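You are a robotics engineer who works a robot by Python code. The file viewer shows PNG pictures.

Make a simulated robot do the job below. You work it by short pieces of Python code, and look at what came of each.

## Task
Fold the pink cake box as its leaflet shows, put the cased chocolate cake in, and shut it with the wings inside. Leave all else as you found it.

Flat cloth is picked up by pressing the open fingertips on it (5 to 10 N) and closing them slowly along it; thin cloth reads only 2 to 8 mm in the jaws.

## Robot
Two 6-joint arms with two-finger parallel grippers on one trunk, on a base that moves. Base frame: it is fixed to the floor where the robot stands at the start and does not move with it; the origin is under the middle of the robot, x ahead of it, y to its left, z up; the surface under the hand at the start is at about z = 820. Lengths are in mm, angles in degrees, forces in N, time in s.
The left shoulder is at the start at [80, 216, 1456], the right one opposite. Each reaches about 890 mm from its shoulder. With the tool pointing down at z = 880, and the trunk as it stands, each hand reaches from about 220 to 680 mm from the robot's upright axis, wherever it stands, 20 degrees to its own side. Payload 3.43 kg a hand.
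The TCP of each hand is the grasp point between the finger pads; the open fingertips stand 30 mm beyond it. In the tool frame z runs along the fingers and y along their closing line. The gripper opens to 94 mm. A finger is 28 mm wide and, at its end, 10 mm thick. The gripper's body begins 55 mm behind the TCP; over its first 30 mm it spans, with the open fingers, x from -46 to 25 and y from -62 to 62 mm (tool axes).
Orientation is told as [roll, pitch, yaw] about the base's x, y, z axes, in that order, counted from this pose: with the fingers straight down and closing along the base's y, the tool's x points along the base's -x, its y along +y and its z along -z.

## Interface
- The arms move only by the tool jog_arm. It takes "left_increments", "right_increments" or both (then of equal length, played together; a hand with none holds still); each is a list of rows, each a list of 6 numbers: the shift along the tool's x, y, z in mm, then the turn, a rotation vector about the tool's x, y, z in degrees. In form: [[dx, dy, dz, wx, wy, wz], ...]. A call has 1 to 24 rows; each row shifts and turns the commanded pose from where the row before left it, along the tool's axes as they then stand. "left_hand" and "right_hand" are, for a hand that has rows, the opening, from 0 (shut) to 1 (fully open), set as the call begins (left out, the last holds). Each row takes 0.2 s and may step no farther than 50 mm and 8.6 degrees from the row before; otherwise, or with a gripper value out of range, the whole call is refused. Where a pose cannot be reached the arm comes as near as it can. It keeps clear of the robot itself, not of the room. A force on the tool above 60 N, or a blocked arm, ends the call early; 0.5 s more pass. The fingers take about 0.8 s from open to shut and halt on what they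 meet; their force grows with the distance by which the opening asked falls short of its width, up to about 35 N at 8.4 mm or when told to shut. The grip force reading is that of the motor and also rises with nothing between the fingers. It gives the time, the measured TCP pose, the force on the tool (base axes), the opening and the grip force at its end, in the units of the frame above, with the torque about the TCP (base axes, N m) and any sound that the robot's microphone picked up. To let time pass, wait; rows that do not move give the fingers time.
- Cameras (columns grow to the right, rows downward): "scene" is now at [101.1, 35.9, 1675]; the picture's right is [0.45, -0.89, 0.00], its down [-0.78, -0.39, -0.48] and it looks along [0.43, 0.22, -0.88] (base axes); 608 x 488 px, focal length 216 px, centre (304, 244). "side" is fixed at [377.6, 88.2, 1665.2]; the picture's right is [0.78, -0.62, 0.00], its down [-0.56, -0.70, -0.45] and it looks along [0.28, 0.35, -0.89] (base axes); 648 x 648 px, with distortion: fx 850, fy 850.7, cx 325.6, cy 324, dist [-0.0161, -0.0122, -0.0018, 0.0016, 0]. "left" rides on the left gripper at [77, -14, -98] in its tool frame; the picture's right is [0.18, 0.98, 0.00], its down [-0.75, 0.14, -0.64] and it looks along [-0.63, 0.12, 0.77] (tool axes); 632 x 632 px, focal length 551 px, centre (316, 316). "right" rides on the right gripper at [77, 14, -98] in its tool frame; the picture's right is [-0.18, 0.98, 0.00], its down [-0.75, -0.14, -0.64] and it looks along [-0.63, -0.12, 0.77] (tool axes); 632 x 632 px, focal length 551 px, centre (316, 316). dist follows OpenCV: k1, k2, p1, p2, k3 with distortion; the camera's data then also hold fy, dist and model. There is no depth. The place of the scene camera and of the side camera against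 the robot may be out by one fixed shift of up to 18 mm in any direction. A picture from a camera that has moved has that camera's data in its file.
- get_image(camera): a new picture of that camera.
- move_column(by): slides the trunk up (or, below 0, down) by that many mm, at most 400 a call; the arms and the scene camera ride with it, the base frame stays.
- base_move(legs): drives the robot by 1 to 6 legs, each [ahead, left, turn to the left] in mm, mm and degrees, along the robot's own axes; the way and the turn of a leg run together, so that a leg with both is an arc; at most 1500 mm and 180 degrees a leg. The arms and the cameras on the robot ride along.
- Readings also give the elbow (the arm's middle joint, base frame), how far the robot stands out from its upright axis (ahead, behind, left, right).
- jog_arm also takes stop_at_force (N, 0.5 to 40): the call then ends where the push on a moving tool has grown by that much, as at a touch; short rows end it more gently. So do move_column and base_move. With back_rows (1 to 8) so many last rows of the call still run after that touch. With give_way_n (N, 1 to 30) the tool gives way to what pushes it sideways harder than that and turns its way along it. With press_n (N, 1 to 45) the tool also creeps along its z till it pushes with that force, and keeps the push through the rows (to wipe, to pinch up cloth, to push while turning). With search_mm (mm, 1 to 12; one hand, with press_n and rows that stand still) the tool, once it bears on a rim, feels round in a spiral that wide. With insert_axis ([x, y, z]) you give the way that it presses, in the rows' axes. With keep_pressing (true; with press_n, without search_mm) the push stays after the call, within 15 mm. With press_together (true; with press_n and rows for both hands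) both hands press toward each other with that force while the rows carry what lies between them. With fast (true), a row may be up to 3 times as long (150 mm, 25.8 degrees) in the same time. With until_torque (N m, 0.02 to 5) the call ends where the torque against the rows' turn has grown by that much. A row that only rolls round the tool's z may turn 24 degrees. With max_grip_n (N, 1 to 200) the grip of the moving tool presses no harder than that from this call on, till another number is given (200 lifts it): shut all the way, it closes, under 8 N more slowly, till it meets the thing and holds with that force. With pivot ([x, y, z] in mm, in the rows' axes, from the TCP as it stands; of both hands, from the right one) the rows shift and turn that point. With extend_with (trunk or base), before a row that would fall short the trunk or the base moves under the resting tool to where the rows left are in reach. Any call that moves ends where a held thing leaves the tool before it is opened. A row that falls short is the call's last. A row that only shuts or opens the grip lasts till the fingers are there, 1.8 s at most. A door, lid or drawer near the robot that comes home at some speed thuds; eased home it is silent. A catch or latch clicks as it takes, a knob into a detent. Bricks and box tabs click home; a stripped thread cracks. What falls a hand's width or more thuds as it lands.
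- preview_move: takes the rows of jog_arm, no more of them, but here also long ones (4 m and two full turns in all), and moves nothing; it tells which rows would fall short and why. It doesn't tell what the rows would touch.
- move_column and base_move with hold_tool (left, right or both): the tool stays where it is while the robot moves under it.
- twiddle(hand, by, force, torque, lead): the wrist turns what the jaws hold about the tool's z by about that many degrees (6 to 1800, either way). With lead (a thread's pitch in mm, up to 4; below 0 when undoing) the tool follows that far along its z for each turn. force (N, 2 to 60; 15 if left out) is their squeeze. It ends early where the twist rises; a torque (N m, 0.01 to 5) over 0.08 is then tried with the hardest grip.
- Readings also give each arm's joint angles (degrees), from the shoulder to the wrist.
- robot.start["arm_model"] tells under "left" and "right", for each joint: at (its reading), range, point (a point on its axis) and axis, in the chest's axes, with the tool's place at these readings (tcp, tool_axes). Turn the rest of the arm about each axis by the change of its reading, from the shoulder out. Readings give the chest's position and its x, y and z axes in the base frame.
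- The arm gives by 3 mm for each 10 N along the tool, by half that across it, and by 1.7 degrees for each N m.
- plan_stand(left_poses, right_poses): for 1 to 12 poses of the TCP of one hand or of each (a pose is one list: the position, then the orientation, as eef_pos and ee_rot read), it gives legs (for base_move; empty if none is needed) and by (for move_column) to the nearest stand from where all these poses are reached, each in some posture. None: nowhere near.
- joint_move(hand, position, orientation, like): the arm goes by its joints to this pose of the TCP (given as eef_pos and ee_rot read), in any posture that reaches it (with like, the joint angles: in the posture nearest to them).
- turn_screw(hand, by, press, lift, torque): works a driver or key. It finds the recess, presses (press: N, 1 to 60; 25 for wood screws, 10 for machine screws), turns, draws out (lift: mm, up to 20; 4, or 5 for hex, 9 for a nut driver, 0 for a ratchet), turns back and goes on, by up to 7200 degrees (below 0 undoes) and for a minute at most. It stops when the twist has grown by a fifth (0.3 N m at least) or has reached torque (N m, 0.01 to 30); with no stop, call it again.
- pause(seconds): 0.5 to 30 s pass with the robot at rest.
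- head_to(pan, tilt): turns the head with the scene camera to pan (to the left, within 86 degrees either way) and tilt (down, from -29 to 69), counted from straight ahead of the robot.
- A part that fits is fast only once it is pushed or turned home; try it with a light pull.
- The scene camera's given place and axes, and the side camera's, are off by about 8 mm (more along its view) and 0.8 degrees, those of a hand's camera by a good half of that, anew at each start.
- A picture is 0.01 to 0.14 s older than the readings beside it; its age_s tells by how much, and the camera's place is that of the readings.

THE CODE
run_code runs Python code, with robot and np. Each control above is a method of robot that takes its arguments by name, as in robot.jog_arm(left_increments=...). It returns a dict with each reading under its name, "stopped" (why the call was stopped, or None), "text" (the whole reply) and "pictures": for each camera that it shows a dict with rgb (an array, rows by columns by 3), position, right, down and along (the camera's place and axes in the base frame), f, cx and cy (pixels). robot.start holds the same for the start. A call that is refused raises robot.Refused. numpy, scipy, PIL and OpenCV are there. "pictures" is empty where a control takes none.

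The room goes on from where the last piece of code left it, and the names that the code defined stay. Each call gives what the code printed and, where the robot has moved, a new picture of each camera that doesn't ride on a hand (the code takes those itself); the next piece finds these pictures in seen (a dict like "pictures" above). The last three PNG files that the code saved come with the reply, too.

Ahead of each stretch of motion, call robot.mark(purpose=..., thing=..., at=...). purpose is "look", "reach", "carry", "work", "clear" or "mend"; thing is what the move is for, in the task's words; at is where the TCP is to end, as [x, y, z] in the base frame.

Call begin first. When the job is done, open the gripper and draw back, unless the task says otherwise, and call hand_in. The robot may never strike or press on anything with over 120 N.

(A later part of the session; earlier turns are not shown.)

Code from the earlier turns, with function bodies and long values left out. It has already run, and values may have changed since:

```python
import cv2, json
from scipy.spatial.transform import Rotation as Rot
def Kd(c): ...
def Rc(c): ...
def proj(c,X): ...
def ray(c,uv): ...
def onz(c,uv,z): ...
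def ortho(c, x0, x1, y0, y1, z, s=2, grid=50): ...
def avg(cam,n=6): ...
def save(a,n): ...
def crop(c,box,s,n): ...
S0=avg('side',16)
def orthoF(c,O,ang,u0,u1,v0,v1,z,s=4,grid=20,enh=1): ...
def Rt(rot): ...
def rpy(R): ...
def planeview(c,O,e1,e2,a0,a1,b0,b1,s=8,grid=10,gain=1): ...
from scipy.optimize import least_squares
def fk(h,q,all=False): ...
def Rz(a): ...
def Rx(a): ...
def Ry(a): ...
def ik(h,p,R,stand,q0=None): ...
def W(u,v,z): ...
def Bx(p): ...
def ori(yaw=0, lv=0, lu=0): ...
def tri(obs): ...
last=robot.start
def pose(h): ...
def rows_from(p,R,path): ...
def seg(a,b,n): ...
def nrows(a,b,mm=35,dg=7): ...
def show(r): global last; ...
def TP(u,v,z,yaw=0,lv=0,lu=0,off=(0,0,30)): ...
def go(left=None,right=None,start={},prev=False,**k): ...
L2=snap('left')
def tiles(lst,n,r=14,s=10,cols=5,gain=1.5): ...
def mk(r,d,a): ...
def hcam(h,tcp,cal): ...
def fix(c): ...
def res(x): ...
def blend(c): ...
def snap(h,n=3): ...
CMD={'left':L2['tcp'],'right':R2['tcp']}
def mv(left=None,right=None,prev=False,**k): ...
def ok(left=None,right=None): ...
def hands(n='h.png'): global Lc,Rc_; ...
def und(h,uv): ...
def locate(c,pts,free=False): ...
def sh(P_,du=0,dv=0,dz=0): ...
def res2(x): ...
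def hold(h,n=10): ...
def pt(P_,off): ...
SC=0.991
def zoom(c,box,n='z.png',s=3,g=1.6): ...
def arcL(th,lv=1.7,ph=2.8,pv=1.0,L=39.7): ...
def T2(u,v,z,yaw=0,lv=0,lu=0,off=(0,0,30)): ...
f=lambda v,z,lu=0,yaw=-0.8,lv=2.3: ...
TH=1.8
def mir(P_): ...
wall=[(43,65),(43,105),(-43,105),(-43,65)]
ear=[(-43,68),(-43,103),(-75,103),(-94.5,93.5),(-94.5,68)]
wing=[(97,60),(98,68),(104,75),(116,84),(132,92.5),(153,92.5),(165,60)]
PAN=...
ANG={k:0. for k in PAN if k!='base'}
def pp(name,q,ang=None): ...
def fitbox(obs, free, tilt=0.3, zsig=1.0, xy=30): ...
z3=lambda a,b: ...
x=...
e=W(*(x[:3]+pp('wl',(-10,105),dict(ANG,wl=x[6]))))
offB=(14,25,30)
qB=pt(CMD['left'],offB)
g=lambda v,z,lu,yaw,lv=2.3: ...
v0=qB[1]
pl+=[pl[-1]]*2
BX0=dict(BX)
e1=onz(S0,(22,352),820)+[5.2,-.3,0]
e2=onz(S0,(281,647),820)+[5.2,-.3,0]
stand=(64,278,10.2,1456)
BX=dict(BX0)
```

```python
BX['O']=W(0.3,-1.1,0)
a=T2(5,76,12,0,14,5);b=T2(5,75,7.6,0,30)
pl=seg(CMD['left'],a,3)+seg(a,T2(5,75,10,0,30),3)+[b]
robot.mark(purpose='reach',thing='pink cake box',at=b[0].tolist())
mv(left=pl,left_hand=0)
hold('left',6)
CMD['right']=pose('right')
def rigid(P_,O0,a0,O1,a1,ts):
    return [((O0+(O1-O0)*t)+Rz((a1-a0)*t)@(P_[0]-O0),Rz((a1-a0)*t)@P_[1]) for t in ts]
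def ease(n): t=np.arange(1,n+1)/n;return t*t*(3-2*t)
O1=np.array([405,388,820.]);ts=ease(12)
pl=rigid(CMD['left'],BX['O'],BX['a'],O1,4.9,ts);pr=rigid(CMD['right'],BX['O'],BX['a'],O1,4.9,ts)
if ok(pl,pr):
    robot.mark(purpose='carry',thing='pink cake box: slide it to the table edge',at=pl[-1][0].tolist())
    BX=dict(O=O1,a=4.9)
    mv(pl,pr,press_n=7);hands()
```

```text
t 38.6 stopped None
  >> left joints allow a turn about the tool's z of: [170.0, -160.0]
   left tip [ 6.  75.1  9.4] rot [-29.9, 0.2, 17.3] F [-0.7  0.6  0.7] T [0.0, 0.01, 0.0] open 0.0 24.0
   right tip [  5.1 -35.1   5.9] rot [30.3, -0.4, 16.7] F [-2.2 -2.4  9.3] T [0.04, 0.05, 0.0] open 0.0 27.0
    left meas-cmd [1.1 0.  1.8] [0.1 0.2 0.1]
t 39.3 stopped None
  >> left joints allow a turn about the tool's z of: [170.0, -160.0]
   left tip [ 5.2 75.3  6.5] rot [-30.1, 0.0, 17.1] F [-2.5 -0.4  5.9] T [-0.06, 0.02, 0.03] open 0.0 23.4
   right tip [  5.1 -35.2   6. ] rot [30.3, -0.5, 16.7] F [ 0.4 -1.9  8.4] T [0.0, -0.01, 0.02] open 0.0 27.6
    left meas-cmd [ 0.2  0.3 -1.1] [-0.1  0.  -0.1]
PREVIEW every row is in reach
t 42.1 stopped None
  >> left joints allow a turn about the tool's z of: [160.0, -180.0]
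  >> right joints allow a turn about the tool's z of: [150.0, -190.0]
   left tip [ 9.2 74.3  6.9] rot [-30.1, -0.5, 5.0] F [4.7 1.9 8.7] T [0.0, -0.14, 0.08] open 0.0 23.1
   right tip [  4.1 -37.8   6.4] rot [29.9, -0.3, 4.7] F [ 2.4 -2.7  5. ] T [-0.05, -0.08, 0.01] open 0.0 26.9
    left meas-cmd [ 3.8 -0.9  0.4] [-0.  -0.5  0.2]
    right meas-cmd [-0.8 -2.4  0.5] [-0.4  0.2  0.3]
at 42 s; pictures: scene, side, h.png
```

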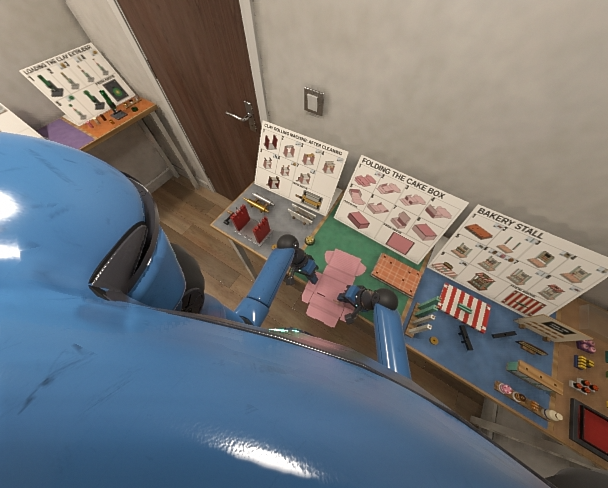

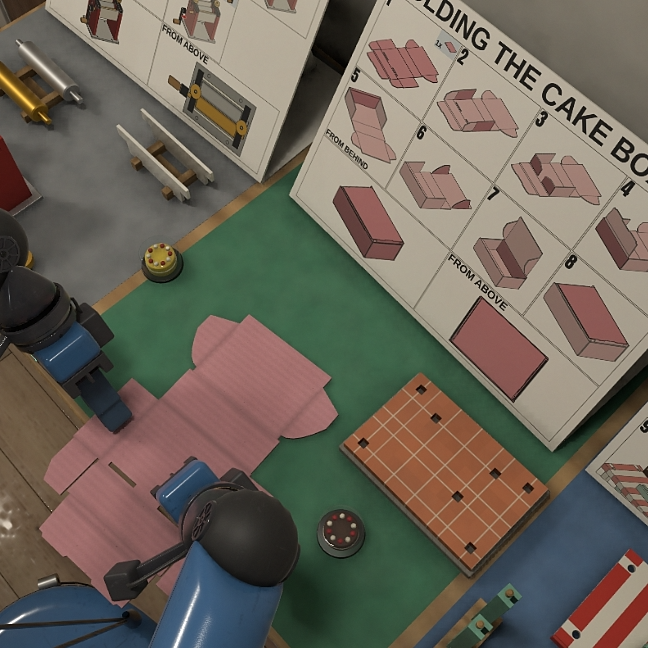

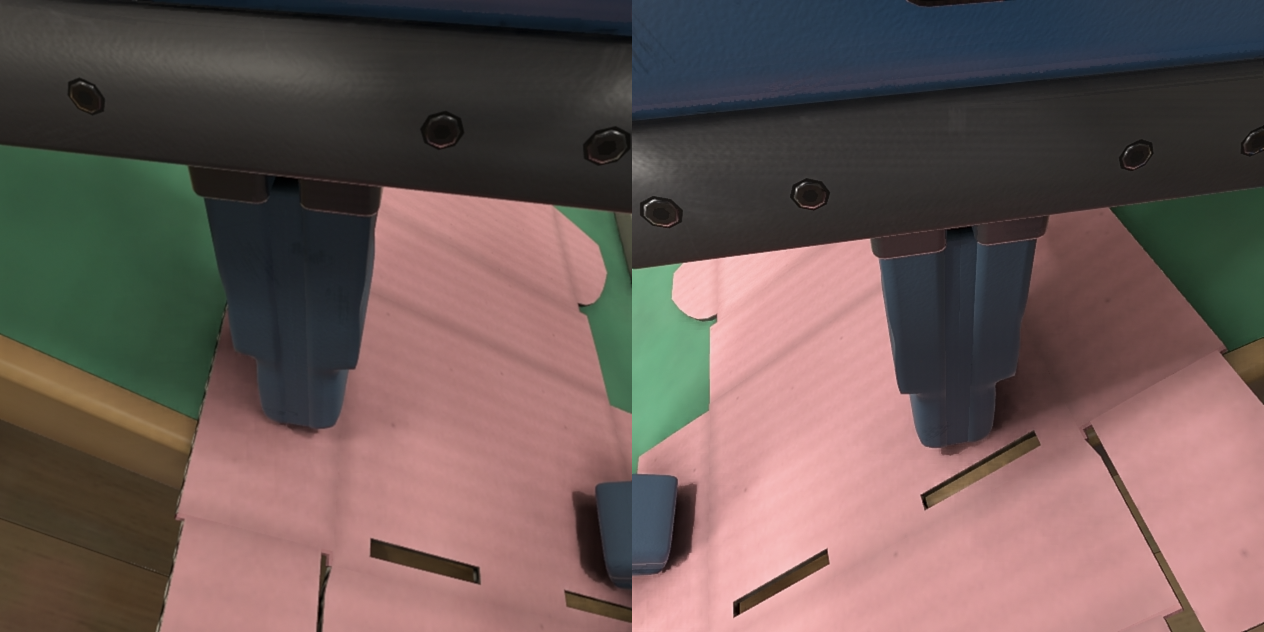

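```python
oL=[(Lc,'base',(-36.8,53.7),(371,538)),(Lc,'base',(-41.3,53.8),(370,557)),(Lc,'base',(-41.4,17),(480,584)),(Lc,'base',(-36.8,17),(479,567)),(Lc,'base',(-36.8,-17),(565,590)),(Lc,'base',(43,-65),(609,404)),(Lc,'base',(91,-65),(587,316)),(Lc,'base',(-43,105),(178,515))]
oR=[(Rc_,'base',(-36.8,-53.7),(1034,431)),(Rc_,'base',(-41.3,-53.8),(1040,446)),(Rc_,'base',(-36.8,-17),(920,494)),(Rc_,'base',(-41.4,-17),(924,510)),(Rc_,'base',(-36.8,17),(828,549)),(Rc_,'base',(-41.3,53.8),(733.5,618)),(Rc_,'base',(43,65),(709,410)),(Rc_,'base',(43,105),(639,456)),(Rc_,'base',(-43,-105),(1225,350))]
BX['O'][2]=820.4
xl=fitbox(oL,[]);xr=fitbox(oR,[]);x=fitbox(oL+oR,[])
def setbox(x):
    BX['O']=W(x[0],x[1],0);BX['a']=BX['a']+x[3];print(BX)
setbox(x)
for uv in[(0,335),(195,418),(0,378),(185,453),(0,400),(180,490)]: print(uv,Bx(onz(fix(Lc),und('left',uv),820)).round(1))
def edge_u(v):
    us=np.arange(-150,150,.2);return min(us,key=lambda u:abs(W(u,v,0)[0]-(368+(600-W(u,v,0)[1])*.086)))
print([edge_u(v) for v in(120,100,0,-100,-120)])
for h in CMD: print(pt(CMD[h],(0,0,30)))
```

```text
pose [17.95 -3.   -0.99  5.85  0.13  0.17] {} rms 0.6
pose [17.7  -0.08 -0.75  6.06  0.05 -0.13] {} rms 0.66
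pose [17.09 -1.2   0.56  5.94  0.34  0.54] {} rms 1.83
{'O': array([422.13203954, 388.26862576, 820.4       ]), 'a': np.float64(10.836401180598493)}
(0, 335) [-12.9 150.5  -0.4]
(195, 418) [-17.9 103.3  -0.4]
(0, 378) [-22.6 146.6  -0.4]
(185, 453) [-27.2 103.6  -0.4]
(0, 400) [-27.2 144.6  -0.4]
(180, 490) [-35.8 102.7  -0.4]
[np.float64(-23.600000000007185), np.float64(-25.60000000000707), np.float64(-36.00000000000648), np.float64(-46.40000000000589), np.float64(-48.400000000005775)]
[-0.02196063 75.92099582  6.54644565]
[-16.70673395 -35.03694591   5.99345403]
at 42 s; pictures: none, as the robot has not moved
```

```python
Pv=W(0,84,0);ts=ease(6)
pr=[CMD['right']]*2+rigid(CMD['right'],Pv,0,Pv,-7.2,ts)
robot.mark(purpose='carry',thing='pink cake box: slide it to the table edge',at=pr[-1][0].tolist())
BX=dict(O=Pv+Rz(-6.3)@(BX['O']-Pv),a=BX['a']-6.3)
mv(right=pr,press_n=10,keep_pressing=True,insert_axis=(CMD['right'][1].T@[0,0,-1.]).tolist())
def overlay(c,ang=None,col=(0,255,255)):
    cc=fix(c) if 'hand' in c else c
    im=np.ascontiguousarray(c['rgb'].copy())
    for n in PAN:
        uv=proj(cc,np.array([W(*pp(n,q,ang)) for q in PAN[n][3]]))
        for p_ in uv:
            if abs(p_).max()<3000: cv2.circle(im,tuple(int(round(t)) for t in p_),2,col,-1)
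    for q in[(a,b*sg) for a in(-36.8,-41.3) for b in(17,53.7) for sg in(1,-1)]:
        p_=proj(cc,W(*pp('base',q)))
        if abs(p_).max()<3000: cv2.circle(im,tuple(int(round(t)) for t in p_),2,(255,255,0),-1)
    return im[::-1,::-1] if 'hand' in c else im
def ho(n='h.png'):
    hands(n);save(np.hstack([overlay(Lc),overlay(Rc_)]),n)
ho()
```

```text
t 44.2 stopped None
  >> right joints allow a turn about the tool's z of: [140.0, -200.0]
   left tip [-0.8 77.2  6.5] rot [-29.8, -0.5, 4.7] F [1.3 2.1 9.1] T [0.01, 0.01, -0.06] open 0.0 23.2
   right tip [-14.8 -36.    6.6] rot [30.3, -1.0, -3.0] F [ 5.9 -4.7  9.2] T [-0.07, -0.17, -0.04] open 0.0 27.5
    right meas-cmd [ 3.3 -1.3  0.5] [ 0.3 -0.7 -0.5]
at 44 s; pictures: scene, side, h.png
```

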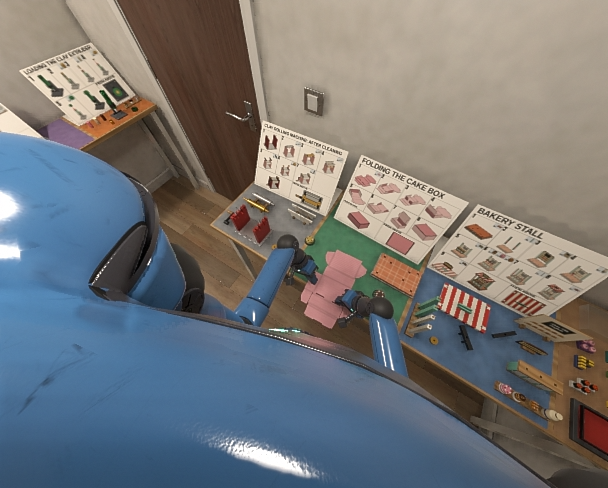

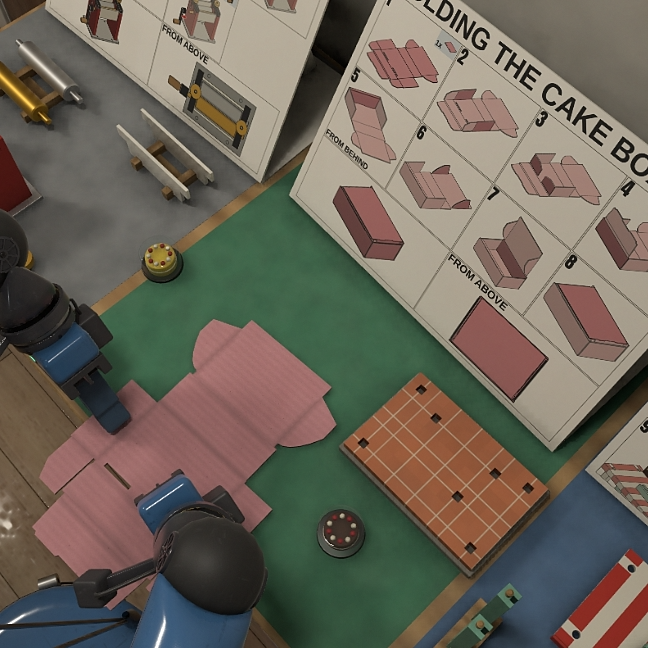

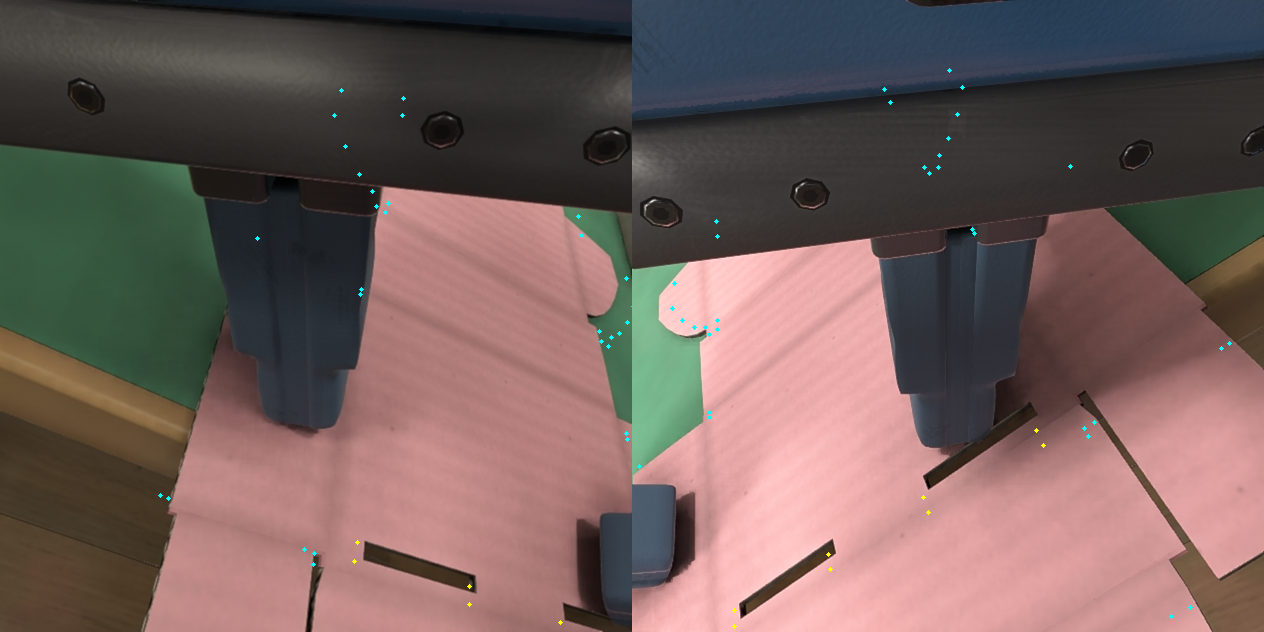

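```python
oL=[(Lc,'base',(-36.8,53.7),(365,541.5)),(Lc,'base',(-41.3,53.8),(363,560)),(Lc,'base',(-41.4,17),(476,593)),(Lc,'base',(-36.8,17),(475,575)),(Lc,'base',(-36.8,-17),(563,602)),(Lc,'base',(43,-65),(615,417)),(Lc,'base',(91,-65),(596,326)),(Lc,'base',(-43,105),(170,511))]
oR=[(Rc_,'base',(-36.8,-53.7),(1030,402)),(Rc_,'base',(-41.3,-53.8),(1037.5,415)),(Rc_,'base',(-36.8,-17),(923,474)),(Rc_,'base',(-41.4,-17),(927.5,490)),(Rc_,'base',(-36.8,17),(833,539)),(Rc_,'base',(-41.3,53.8),(740,619)),(Rc_,'base',(43,65),(702,422)),(Rc_,'base',(91,65),(700,342)),(Rc_,'base',(-43,-105),(1206,305))]
xl=fitbox(oL,[]);xr=fitbox(oR,[]);setbox((xl+xr)/2)
for uv in[(0,327),(195,410),(0,365),(185,447),(0,388),(178,480)]: print(uv,Bx(onz(fix(Lc),und('left',uv),820)).round(1))
for uv in[(1188,284),(1263,236),(1205,305),(1263,268)]: print(uv,Bx(onz(fix(Rc_),und('right',uv),820)).round(1))
print([edge_u(v) for v in(120,100,0,-100,-120)])
for h in CMD: print(pt(CMD[h],(0,0,30)))
```

```text
pose [ 4.79 -0.23 -0.76  3.88  0.01 -0.01] {} rms 0.51
pose [ 4.62  0.62 -0.14  3.96 -0.01  0.04] {} rms 0.61
{'O': array([417.66052444, 387.60069015, 820.4       ]), 'a': np.float64(8.456274352702561)}
(0, 327) [-13.9 152.   -0.4]
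(195, 410) [-17.1 104.2  -0.4]
(0, 365) [-22.5 148.2  -0.4]
(185, 447) [-27.  104.   -0.4]
(0, 388) [-27.4 145.9  -0.4]
(178, 480) [-35.  103.5  -0.4]
(1188, 284) [ -33.1 -104.9   -0.4]
(1263, 236) [ -34.1 -126.6   -0.4]
(1205, 305) [ -41.1 -104.    -0.4]
(1263, 268) [ -41.8 -120.2   -0.4]
[np.float64(-24.000000000007162), np.float64(-25.200000000007094), np.float64(-31.40000000000674), np.float64(-37.60000000000639), np.float64(-38.80000000000632)]
[ 1.34625292 75.85770358  6.54644565]
[-21.96690773 -34.75679105   6.60207846]
at 44 s; pictures: none, as the robot has not moved
```

```python
HV=64.4
def wallpose(sg,th,u,r=28,lv=35):
    t=np.radians(th)
    if th<=90-lv: return T2(u,sg*(HV+40*np.cos(t)),0.5+40*np.sin(t),0,sg*lv,0,(0,-sg*10,30-(40-r)))
    return T2(u,sg*(HV+r*np.cos(t)+.9*np.sin(t)),0.9+r*np.sin(t)-.9*np.cos(t),0,sg*lv,0,(0,-sg*10,30))
E=(0,-10,30)
pl=[T2(-2,70,20,0,31,0,E),T2(-18,88,22,0,33,0,E),T2(-38,106,19,0,35,0,E),T2(-46,111,8,0,35,0,E),T2(-46,106,-2,0,35,0,E),T2(-46,101,-9.5,0,35,0,E)]
p2=[wallpose(1,t,u) for t,u in[(0,-46),(10,-46),(22,-46),(34,-46),(45,-46),(55,-45),(68,-43),(80,-41),(92,-40),(104,-40),(115,-40),(115,-40),(115,-40)]]
if ok(pl+p2):
    robot.mark(purpose='reach',thing='pink cake box: left side wall',at=pl[-1][0].tolist())
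    mv(left=pl)
    if not last['stopped'] and np.linalg.norm(last['left_force'])<3:
        robot.mark(purpose='work',thing='pink cake box: fold the left side wall up',at=p2[-1][0].tolist())
        mv(left=p2)
    ANG['wl']=115;ho()
```

```text
PREVIEW every row is in reach
t 45.7 stopped None
  >> left joints allow a turn about the tool's z of: [150.0, -190.0]
   left tip [-50.3 110.1 -18.2] rot [-34.5, 0.5, 8.2] F [ 0.2  0.1 -0.1] T [0.0, 0.01, 0.01] open 0.0 23.0
   right tip [-24.2 -31.6   5.9] rot [30.4, -0.7, -2.9] F [ 2.6 -2.9 10. ] T [0.02, -0.08, -0.04] open 0.0 26.7
    left meas-cmd [-4.   0.7 -2.8] [ 0.5  0.5 -0.3]
t 48.4 stopped None
  >> left joints allow a turn about the tool's z of: [160.0, -180.0]
   left tip [-44.5  63.   16.3] rot [-34.5, 0.5, 8.1] F [-2.7  2.7  3.4] T [0.0, 0.06, -0.07] open 0.0 24.0
   right tip [-24.  -31.8   5.9] rot [30.4, -0.8, -2.9] F [ 3.2 -2.3  9.9] T [0.02, -0.11, -0.12] open 0.0 27.5
    left meas-cmd [-4.2  1.2 -4.5] [ 0.5  0.5 -0.4]
at 48 s; pictures: scene, side, h.png
```

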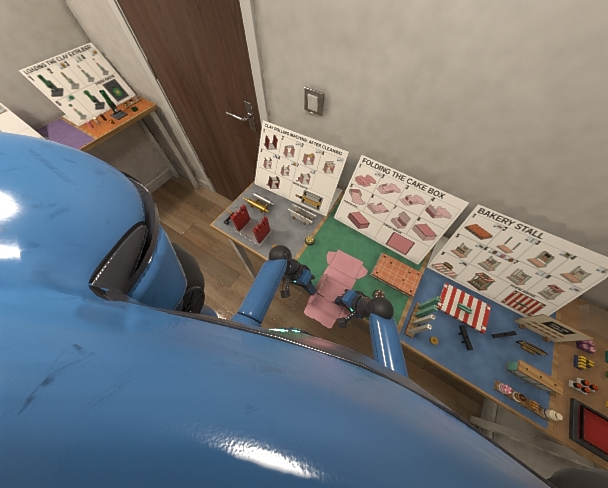

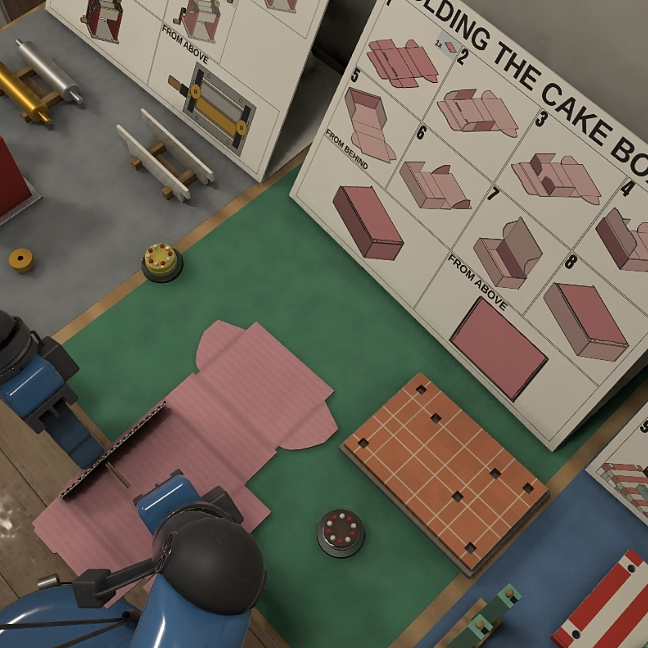

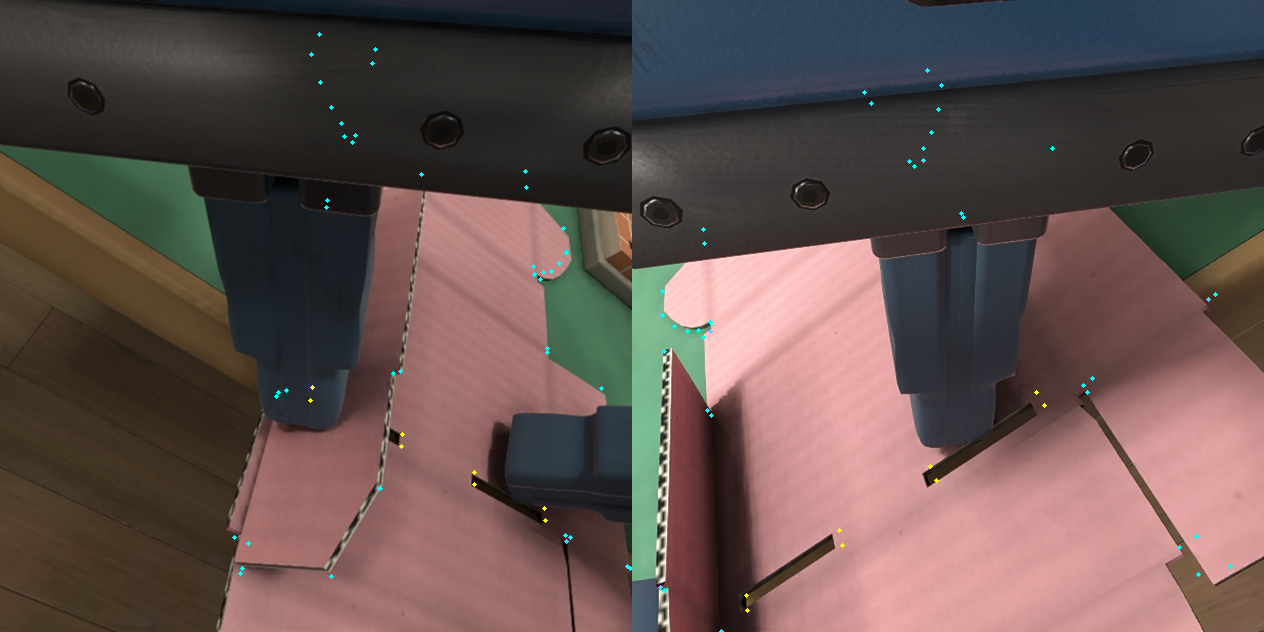

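```python
def resync(h,d,w=(0,0,0)):
    CMD[h]=(CMD[h][0]+Rz(BX['a'])@np.array(d,float),Rot.from_rotvec(Rz(BX['a'])@np.array(w,float),degrees=True).as_matrix()@CMD[h][1])
resync('left',(-4,.3,-3.5),(.4,.5,-.3))
oR=[(Rc_,'base',(-36.8,-53.7),(1030,403)),(Rc_,'base',(-41.3,-53.8),(1037.5,416)),(Rc_,'base',(-36.8,-17),(922,473)),(Rc_,'base',(-41.4,-17),(927,489)),(Rc_,'base',(-36.8,17),(833,533)),(Rc_,'base',(91,65),(705,334)),(Rc_,'base',(-43,-105),(1208,310)),(Rc_,'wl',(43,105),(671.5,348))]
xr=fitbox(oR,['wl']);setbox(xr)
print(pt(CMD['left'],E))
pl=[T2(-41,60,23,0,35,0,E),T2(-41,70,26,0,35,0,E),T2(-40,82,30,0,35,0,E),T2(-38,90,36,0,35,0,E)]
robot.mark(purpose='clear',thing='pink cake box: left side wall',at=pl[-1][0].tolist())
mv(left=pl);ANG['wl']=90;ho()
```

```text
pose [ 0.72  2.36 -1.18 -1.59 -0.04 -0.07] {'wl': np.float64(118.6)} rms 0.7
{'O': array([418.02420992, 390.03775764, 820.4       ]), 'a': np.float64(6.863097058541454)}
[-46.42919289  50.18673644  22.98141847]
t 49.8 stopped None
  >> left joints allow a turn about the tool's z of: [150.0, -180.0]
   left tip [-36.4  98.4  30.2] rot [-35.0, 0.1, 7.1] F [ 0.3  0.3 -0.1] T [0.01, -0.01, -0.01] open 0.0 23.8
   right tip [-23.8 -34.6   6. ] rot [30.5, -0.7, -2.9] F [ 1.9 -1.  11. ] T [0.04, -0.08, -0.09] open 0.0 28.0
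    left meas-cmd [ 1.5  0.2 -0. ] [-0.   0.1  0.2]
at 50 s; pictures: scene, side, h.png
```

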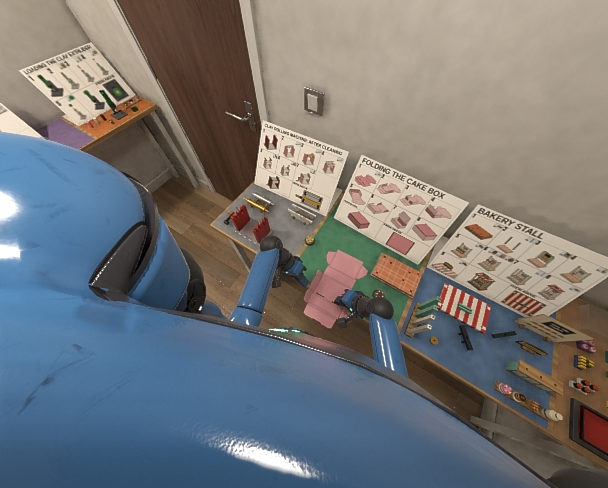

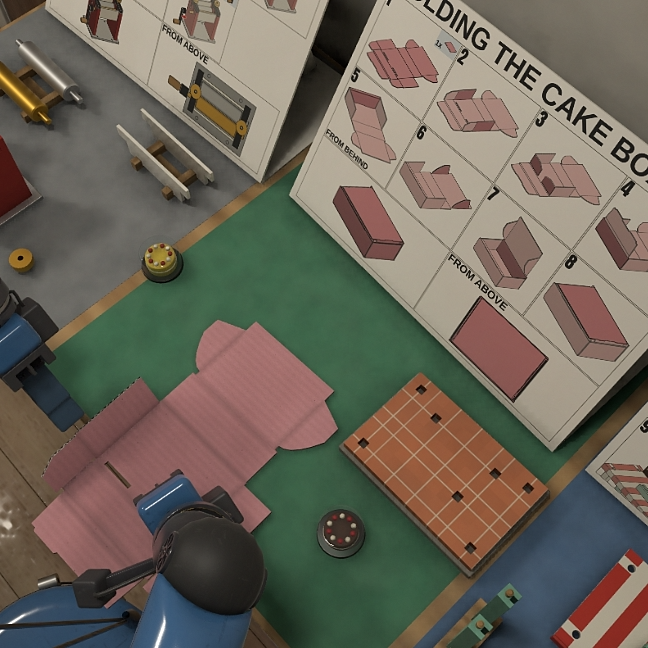

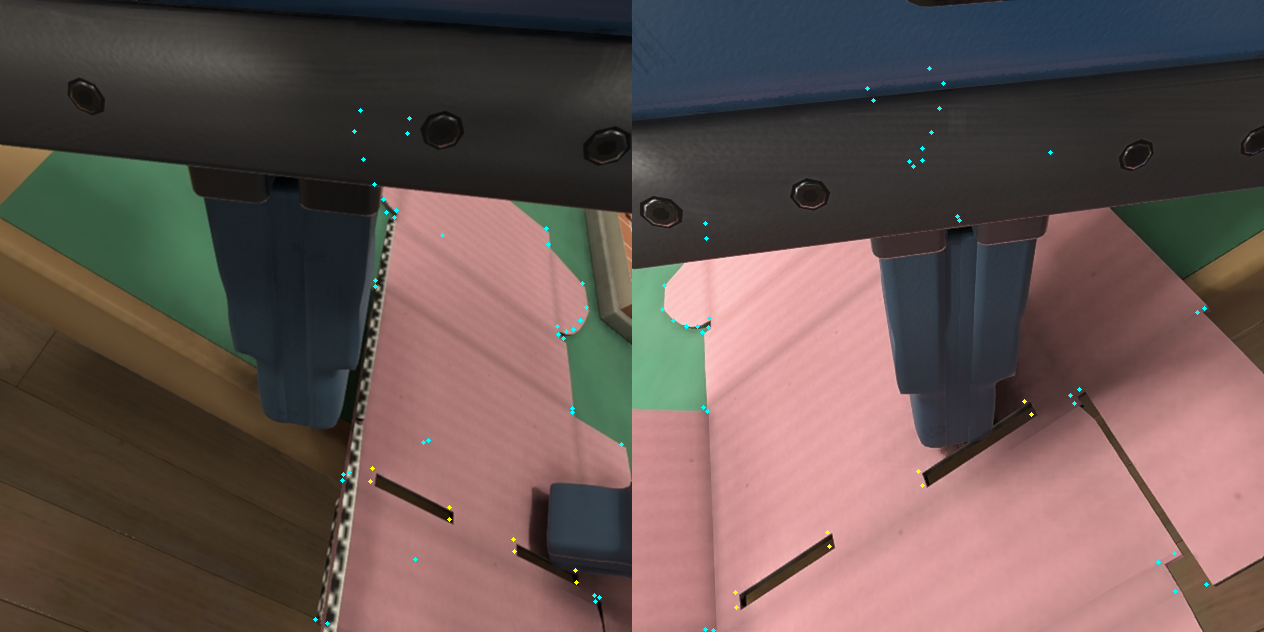

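```python
oL=[(Lc,'base',(-36.8,53.7),(378,472)),(Lc,'base',(-41.3,53.8),(375,486)),(Lc,'base',(-41.4,17),(453,524)),(Lc,'base',(-36.8,17),(453,511)),(Lc,'base',(-36.8,-17),(517,543)),(Lc,'base',(43,-65),(574,415)),(Lc,'base',(91,-65),(566,341)),(Lc,'wl',(-43,105),(364,418))]
xl=fitbox(oL,['wl'])
zoom(Lc,(250,280,600,630),g=1.3)
```

```text
pose [-0.75 -1.99  0.15 -0.01  0.23  0.11] {'wl': np.float64(58.1)} rms 0.61
at 50 s; pictures: z.png
```

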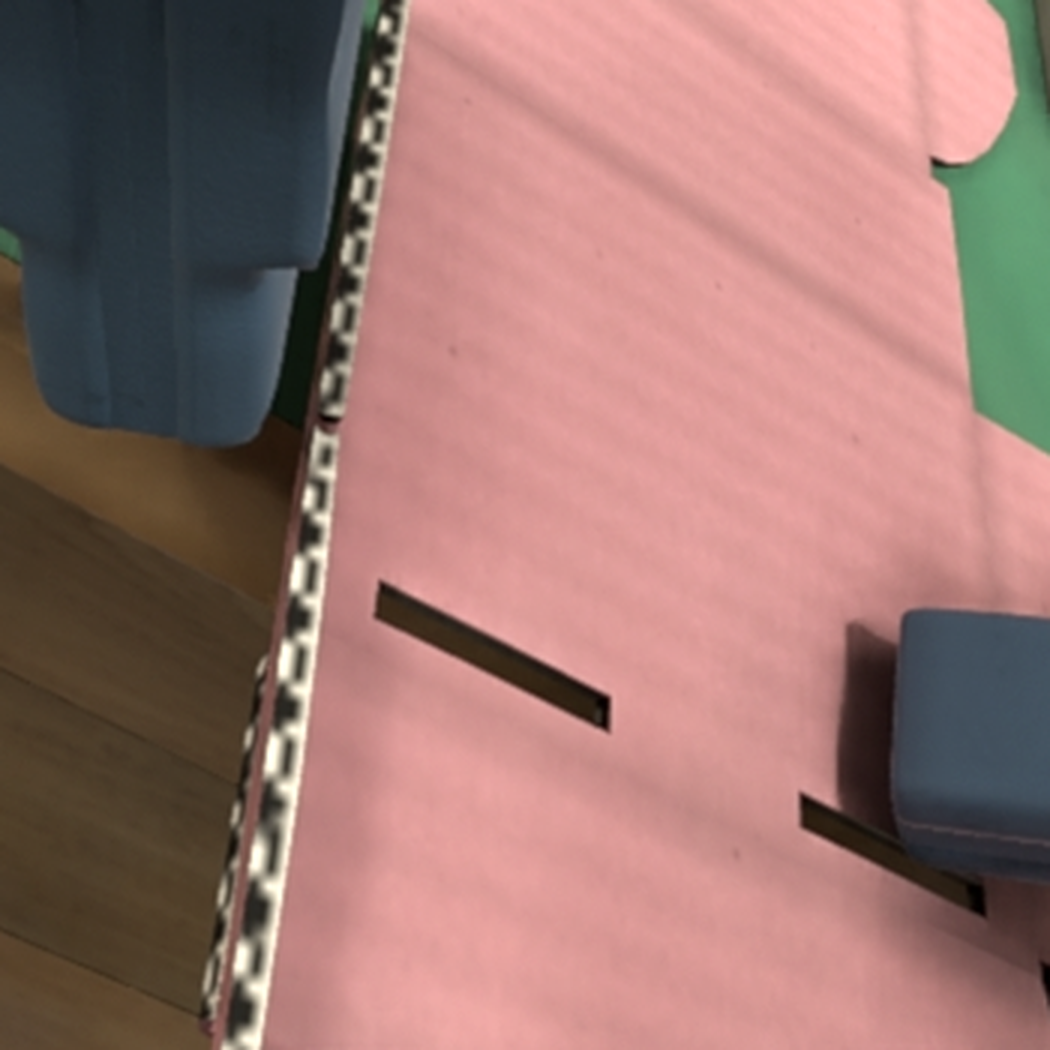

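```python
BX['O']=W(-.4,-1.2,0)
def wp2(sg,th,u,r=31):
    lv=min(35,177-th);t=np.radians(th)
    return T2(u,sg*(HV+r*np.cos(t)+.9*np.sin(t)),0.9+r*np.sin(t)-.9*np.cos(t),0,sg*lv,0,(0,-sg*10,30))
def wp3(sg,th,u,r=31):
    lv=np.interp(th,[90,160],[35,16]);t=np.radians(th)
    return T2(u,sg*(HV+r*np.cos(t)+.9*np.sin(t)),0.9+r*np.sin(t)-.9*np.cos(t),0,sg*lv,0,(0,-sg*10,30))
pl=[T2(-30,88,29,0,35,0,E)]+[wp3(1,t,-24) for t in(62,80,98,112)]
p2=[wp3(1,t,-24) for t in(124,134,143,152,160,160,160)]
if ok(pl+p2):
    robot.mark(purpose='work',thing='pink cake box: fold the left side wall up',at=p2[-1][0].tolist())
    mv(left=pl);mv(left=p2,stop_at_force=12);ANG['wl']=160;ho()
```

```text
PREVIEW every row is in reach
t 51.2 stopped None
  >> left joints allow a turn about the tool's z of: [160.0, -170.0]
   left tip [-21.9  63.2  24.3] rot [-29.3, 0.1, 7.1] F [1.3 0.8 0.6] T [0.03, -0.01, 0.04] open 0.0 23.6
   right tip [-23.8 -33.4   5.9] rot [30.5, -0.6, -2.7] F [ 1.9 -1.4 10.7] T [0.01, -0.05, 0.03] open 0.0 27.7
    left meas-cmd [ 2.1  1.  -0.9] [-0.3  0.1  0.2]
t 53.1 stopped stopped in row 6 (left hand): the force on the tool changed by as much as was asked; the commanded pose now lies on the row's line, as far along as the tool got
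  >> left joints allow a turn about the tool's z of: [170.0, -160.0]
  >> stopped in row 6 (left hand): the force on the tool changed by as much as was asked; the commanded pose now lies on the row's line, as far along as the tool got
   left tip [-24.   49.   16.5] rot [-18.1, -0.2, 7.3] F [0.  2.7 3.1] T [0.02, 0.01, 0.0] open 0.0 24.1
   right tip [-24.  -33.5   5.9] rot [30.3, -0.7, -2.8] F [ 1.4 -1.9  9.4] T [0.0, -0.03, -0.01] open 0.0 27.2
    left meas-cmd [-0.2  4.8  6.6] [-2.1 -0.2  0.4]
at 53 s; pictures: scene, side, h.png
```

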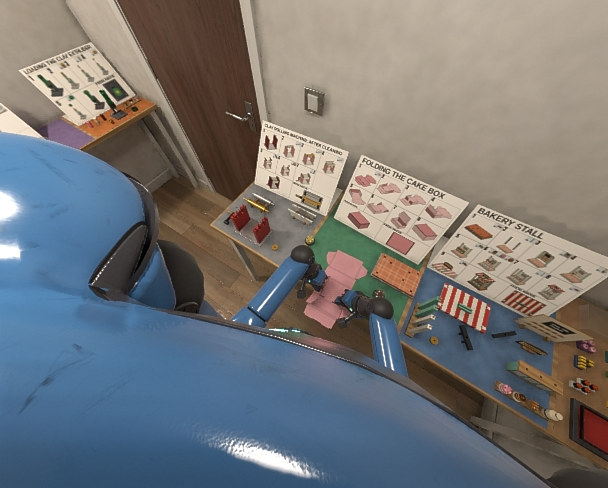

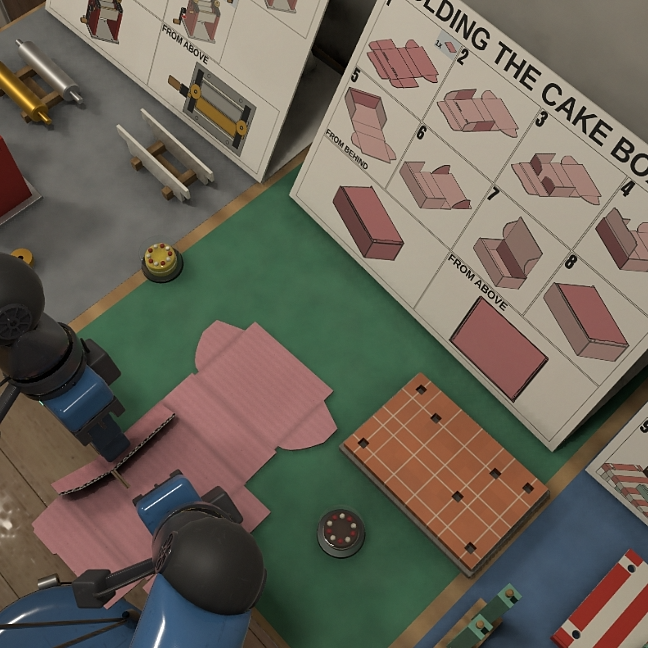

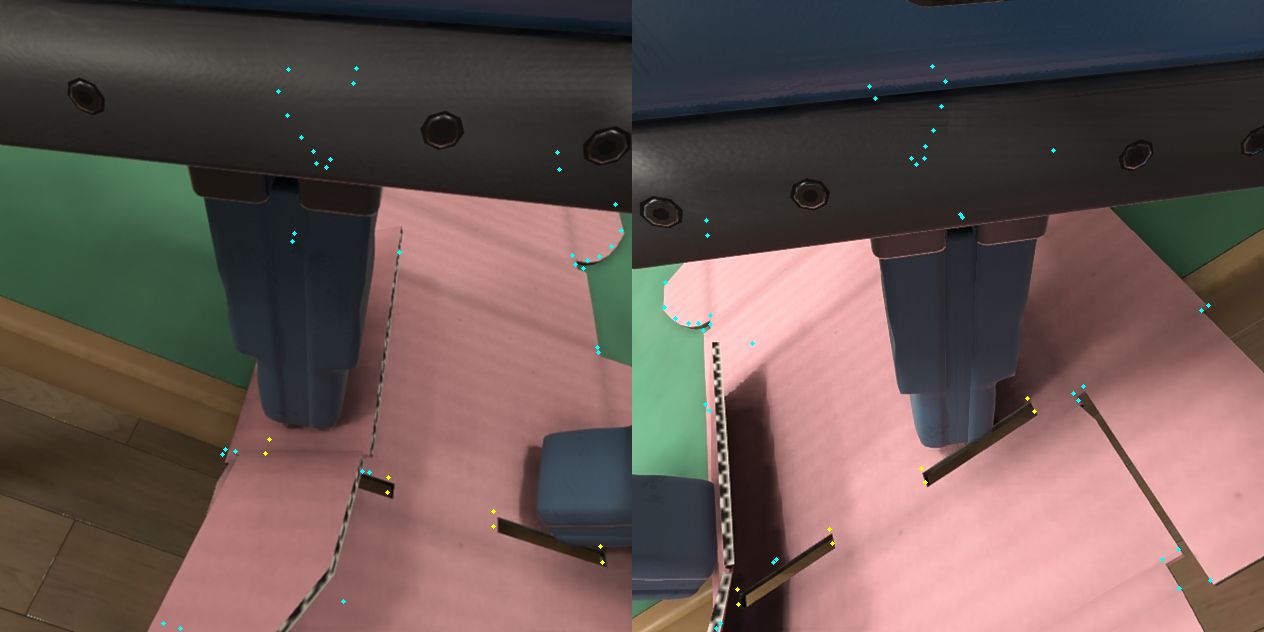

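```python
oL=[(Lc,'base',(-41.4,17),(394,498)),(Lc,'base',(-36.8,17),(395,484)),(Lc,'base',(-36.8,-17),(498,517)),(Lc,'base',(-41.3,-53.8),(606,568)),(Lc,'base',(43,-65),(599,356)),(Lc,'base',(91,-65),(586,271)),(Lc,'wl',(43,105),(403,230)),(Lc,'wl',(-43,105),(375,457)),(Lc,'el',(-75,103),(336,571))]
ANG['wl']=145;xl=fitbox(oL,['wl','el'])
pl=[wp3(1,t,-24) for t in(132,116,100)]+[T2(-23,72,35,0,33,0,E),T2(-20,81,42,0,31,0,E),T2(-14,80,56,0,29,0,E)]
robot.mark(purpose='clear',thing='pink cake box: left side wall',at=pl[-1][0].tolist())
mv(left=pl);ANG['wl']=90;ho()
```

```text
pose [-0.67 -2.32 -0.65  0.24  0.74 -0.03] {'wl': np.float64(142.7), 'el': np.float64(-18.9)} rms 0.89
t 54.8 stopped None
  >> left joints allow a turn about the tool's z of: [160.0, -180.0]
   left tip [-12.9  88.6  51.9] rot [-29.1, 0.0, 6.8] F [ 0.4 -0.5  0.4] T [0.0, 0.02, 0.0] open 0.0 23.2
   right tip [-24.  -33.5   5.9] rot [30.5, -0.5, -2.9] F [-0.4 -0.7 10.7] T [0.07, -0.05, 0.01] open 0.0 27.3
    left meas-cmd [ 1.1 -0.1  0.7] [-0.1  0.  -0.1]
at 55 s; pictures: scene, side, h.png
```

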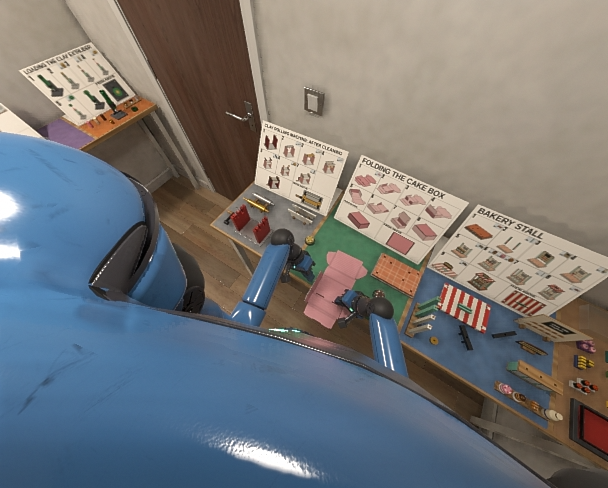

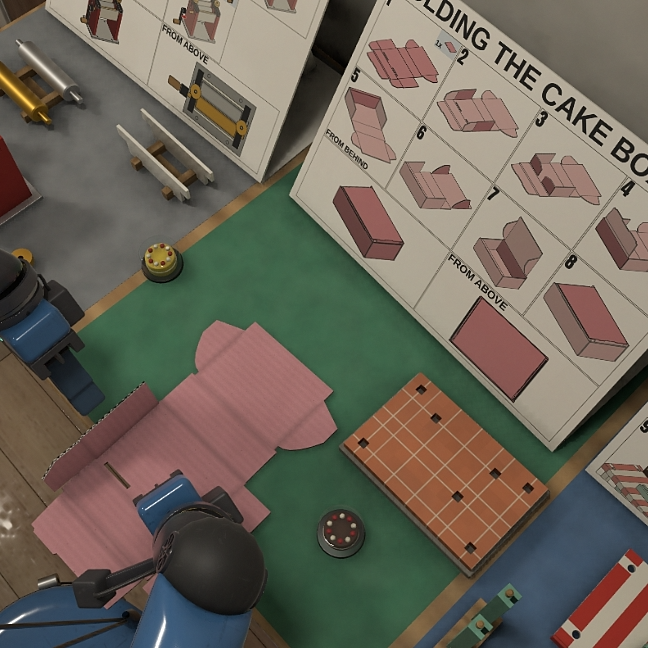

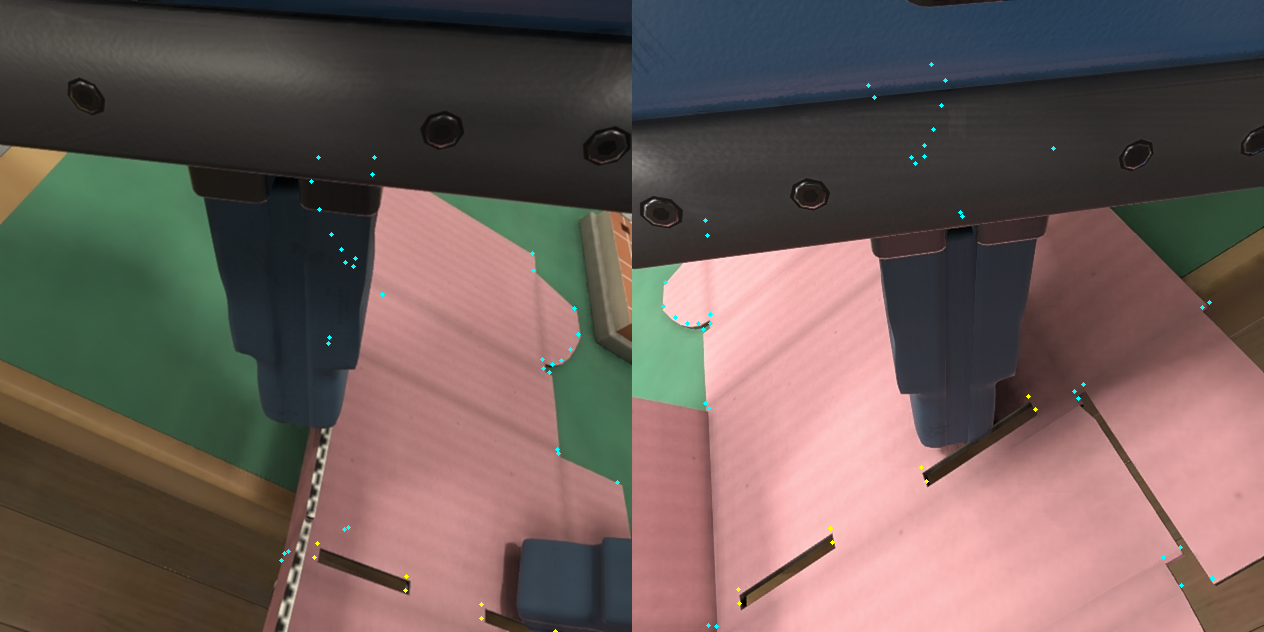

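```python
oL=[(Lc,'base',(-36.8,53.7),(321,548)),(Lc,'base',(-41.3,53.8),(319,561)),(Lc,'base',(-41.4,17),(410,595)),(Lc,'base',(-36.8,17),(410,580)),(Lc,'base',(-36.8,-17),(486,608)),(Lc,'base',(43,-65),(560,457)),(Lc,'base',(43,-105),(622,486)),(Lc,'base',(91,-65),(552,374)),(Lc,'base',(181,-60.5),(535,254)),(Lc,'wl',(-43,105),(316,514))]
ANG['wl']=70;xl=fitbox(oL,['wl']);setbox(xl);ANG['wl']=xl[6]
crop(seen['side'],(20,330,220,560),5,'z.png')
```

```text
pose [-1.18 -1.08  1.38 -0.2   0.14  0.31] {'wl': np.float64(73.5)} rms 1.01
{'O': array([416.72531293, 387.58428857, 820.4       ]), 'a': np.float64(6.661755429473443)}
at 55 s; pictures: z.png
```

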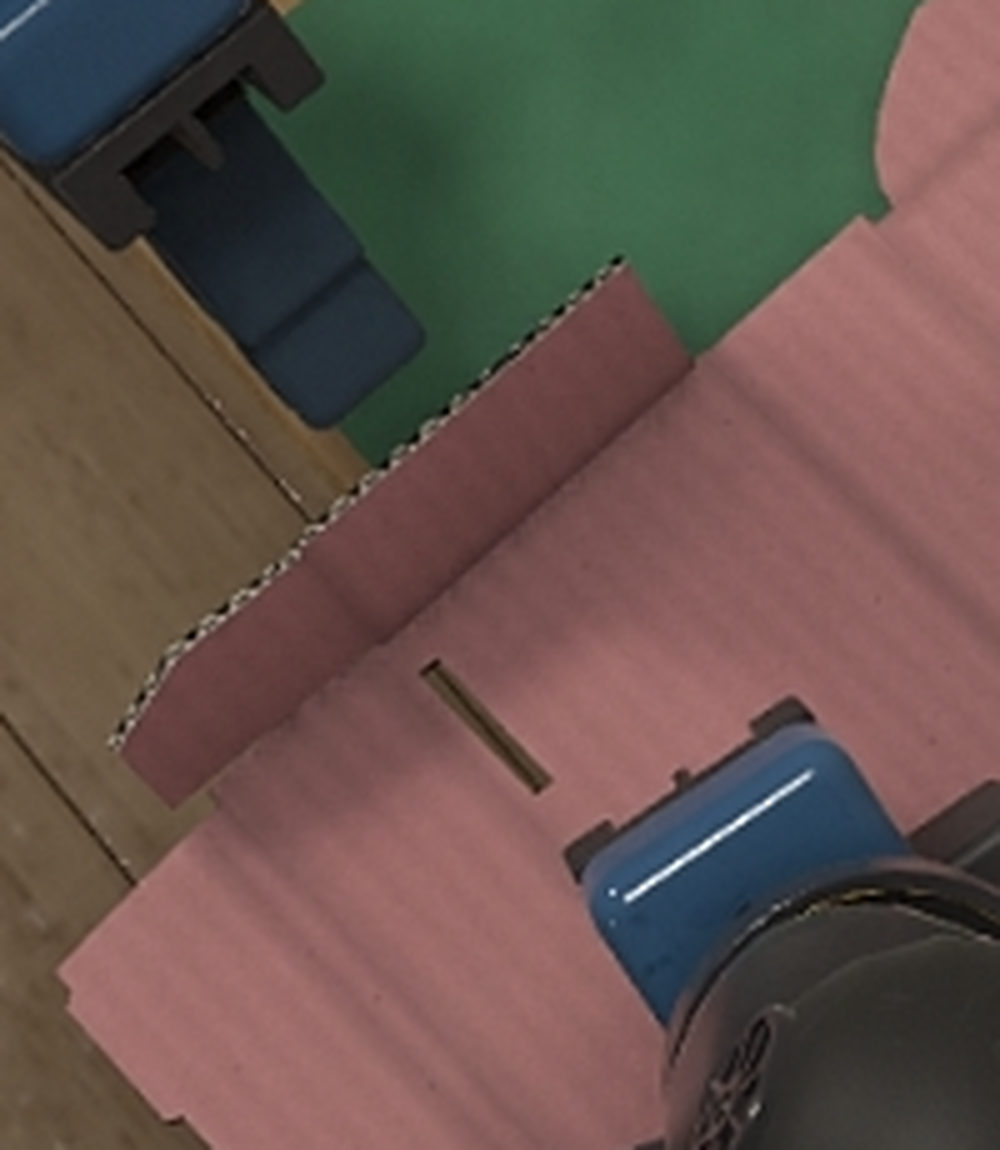

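```python
for uv in[(1183,278),(1263,228),(1203,300),(1263,260)]: print(uv,Bx(onz(fix(Rc_),und('right',uv),820)).round(1))
print([edge_u(v) for v in(120,100,0,-100,-120)])
pl=[T2(-12,60,55,0,30),T2(-11,44,42,0,30),T2(-10,33,22,0,30),T2(-10,28,9,0,30),T2(-10,28,6.5,0,30)]
if ok(pl):
    robot.mark(purpose='reach',thing='pink cake box: hold the floor down',at=pl[-1][0].tolist())
    mv(left=pl);hold('left',10)
    CMD['right']=sh(pose('right'),dz=-3)
    Er=(0,10,30)
    pr=[T2(-26,-32,22,-6,-31,0,Er),T2(-36,-62,25,-3,-33,0,Er),T2(-48,-94,23,0,-35,0,Er),T2(-56,-110,13,0,-35,0,Er)]
    if ok(right=pr):
        robot.mark(purpose='reach',thing='pink cake box: right side wall',at=pr[-1][0].tolist())
        mv(right=pr);ho()
```

```text
(1183, 278) [ -29.5 -103.4   -0.4]
(1263, 228) [ -30.3 -126.2   -0.4]
(1203, 300) [ -38.3 -103.1   -0.4]
(1263, 260) [ -38.1 -120.1   -0.4]
[np.float64(-26.800000000007003), np.float64(-27.40000000000697), np.float64(-30.4000000000068), np.float64(-33.40000000000663), np.float64(-34.000000000006594)]
PREVIEW every row is in reach
t 55.9 stopped None
  >> left joints allow a turn about the tool's z of: [170.0, -170.0]
   left tip [-8.5 27.2  6.7] rot [-30.1, 0.0, 6.9] F [-0.2 -1.5  2.1] T [-0.06, 0.03, -0.01] open 0.0 23.6
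   right tip [-22.7 -32.5   5.9] rot [30.5, -0.5, -2.9] F [1.5 0.1 9.7] T [0.06, -0.02, 0.03] open 0.0 26.8
    left meas-cmd [ 1.4 -0.8  0.2] [-0.1 -0.   0.2]
t 56.7 stopped None
  >> left joints allow a turn about the tool's z of: [170.0, -170.0]
   left tip [-7.5 27.3  5.9] rot [-30.2, -0.2, 6.8] F [-0.8 -0.6  7.5] T [-0.06, -0.03, -0.01] open 0.0 23.3
   right tip [-22.8 -32.5   5.9] rot [30.5, -0.6, -2.9] F [ 0.9 -0.4  9.8] T [0.06, -0.03, -0.02] open 0.0 27.2
    left meas-cmd [ 2.3 -0.6 -0.7] [-0.2 -0.2  0.1]
PREVIEW every row is in reach
t 58.5 stopped None
  >> right joints allow a turn about the tool's z of: [170.0, -170.0]
   left tip [-7.4 27.4  5.5] rot [-30.1, -0.3, 6.9] F [-2.5 -0.1 11.2] T [-0.08, 0.04, -0.02] open 0.0 23.6
   right tip [ -56.  -118.6    6.5] rot [34.8, 0.3, 6.8] F [-0.1 -0.1  0. ] T [-0.03, -0.01, 0.0] open 0.0 27.5
    right meas-cmd [ 0.2 -0.3 -0.7] [-0.2  0.3  0.1]
at 59 s; pictures: scene, side, h.png
```

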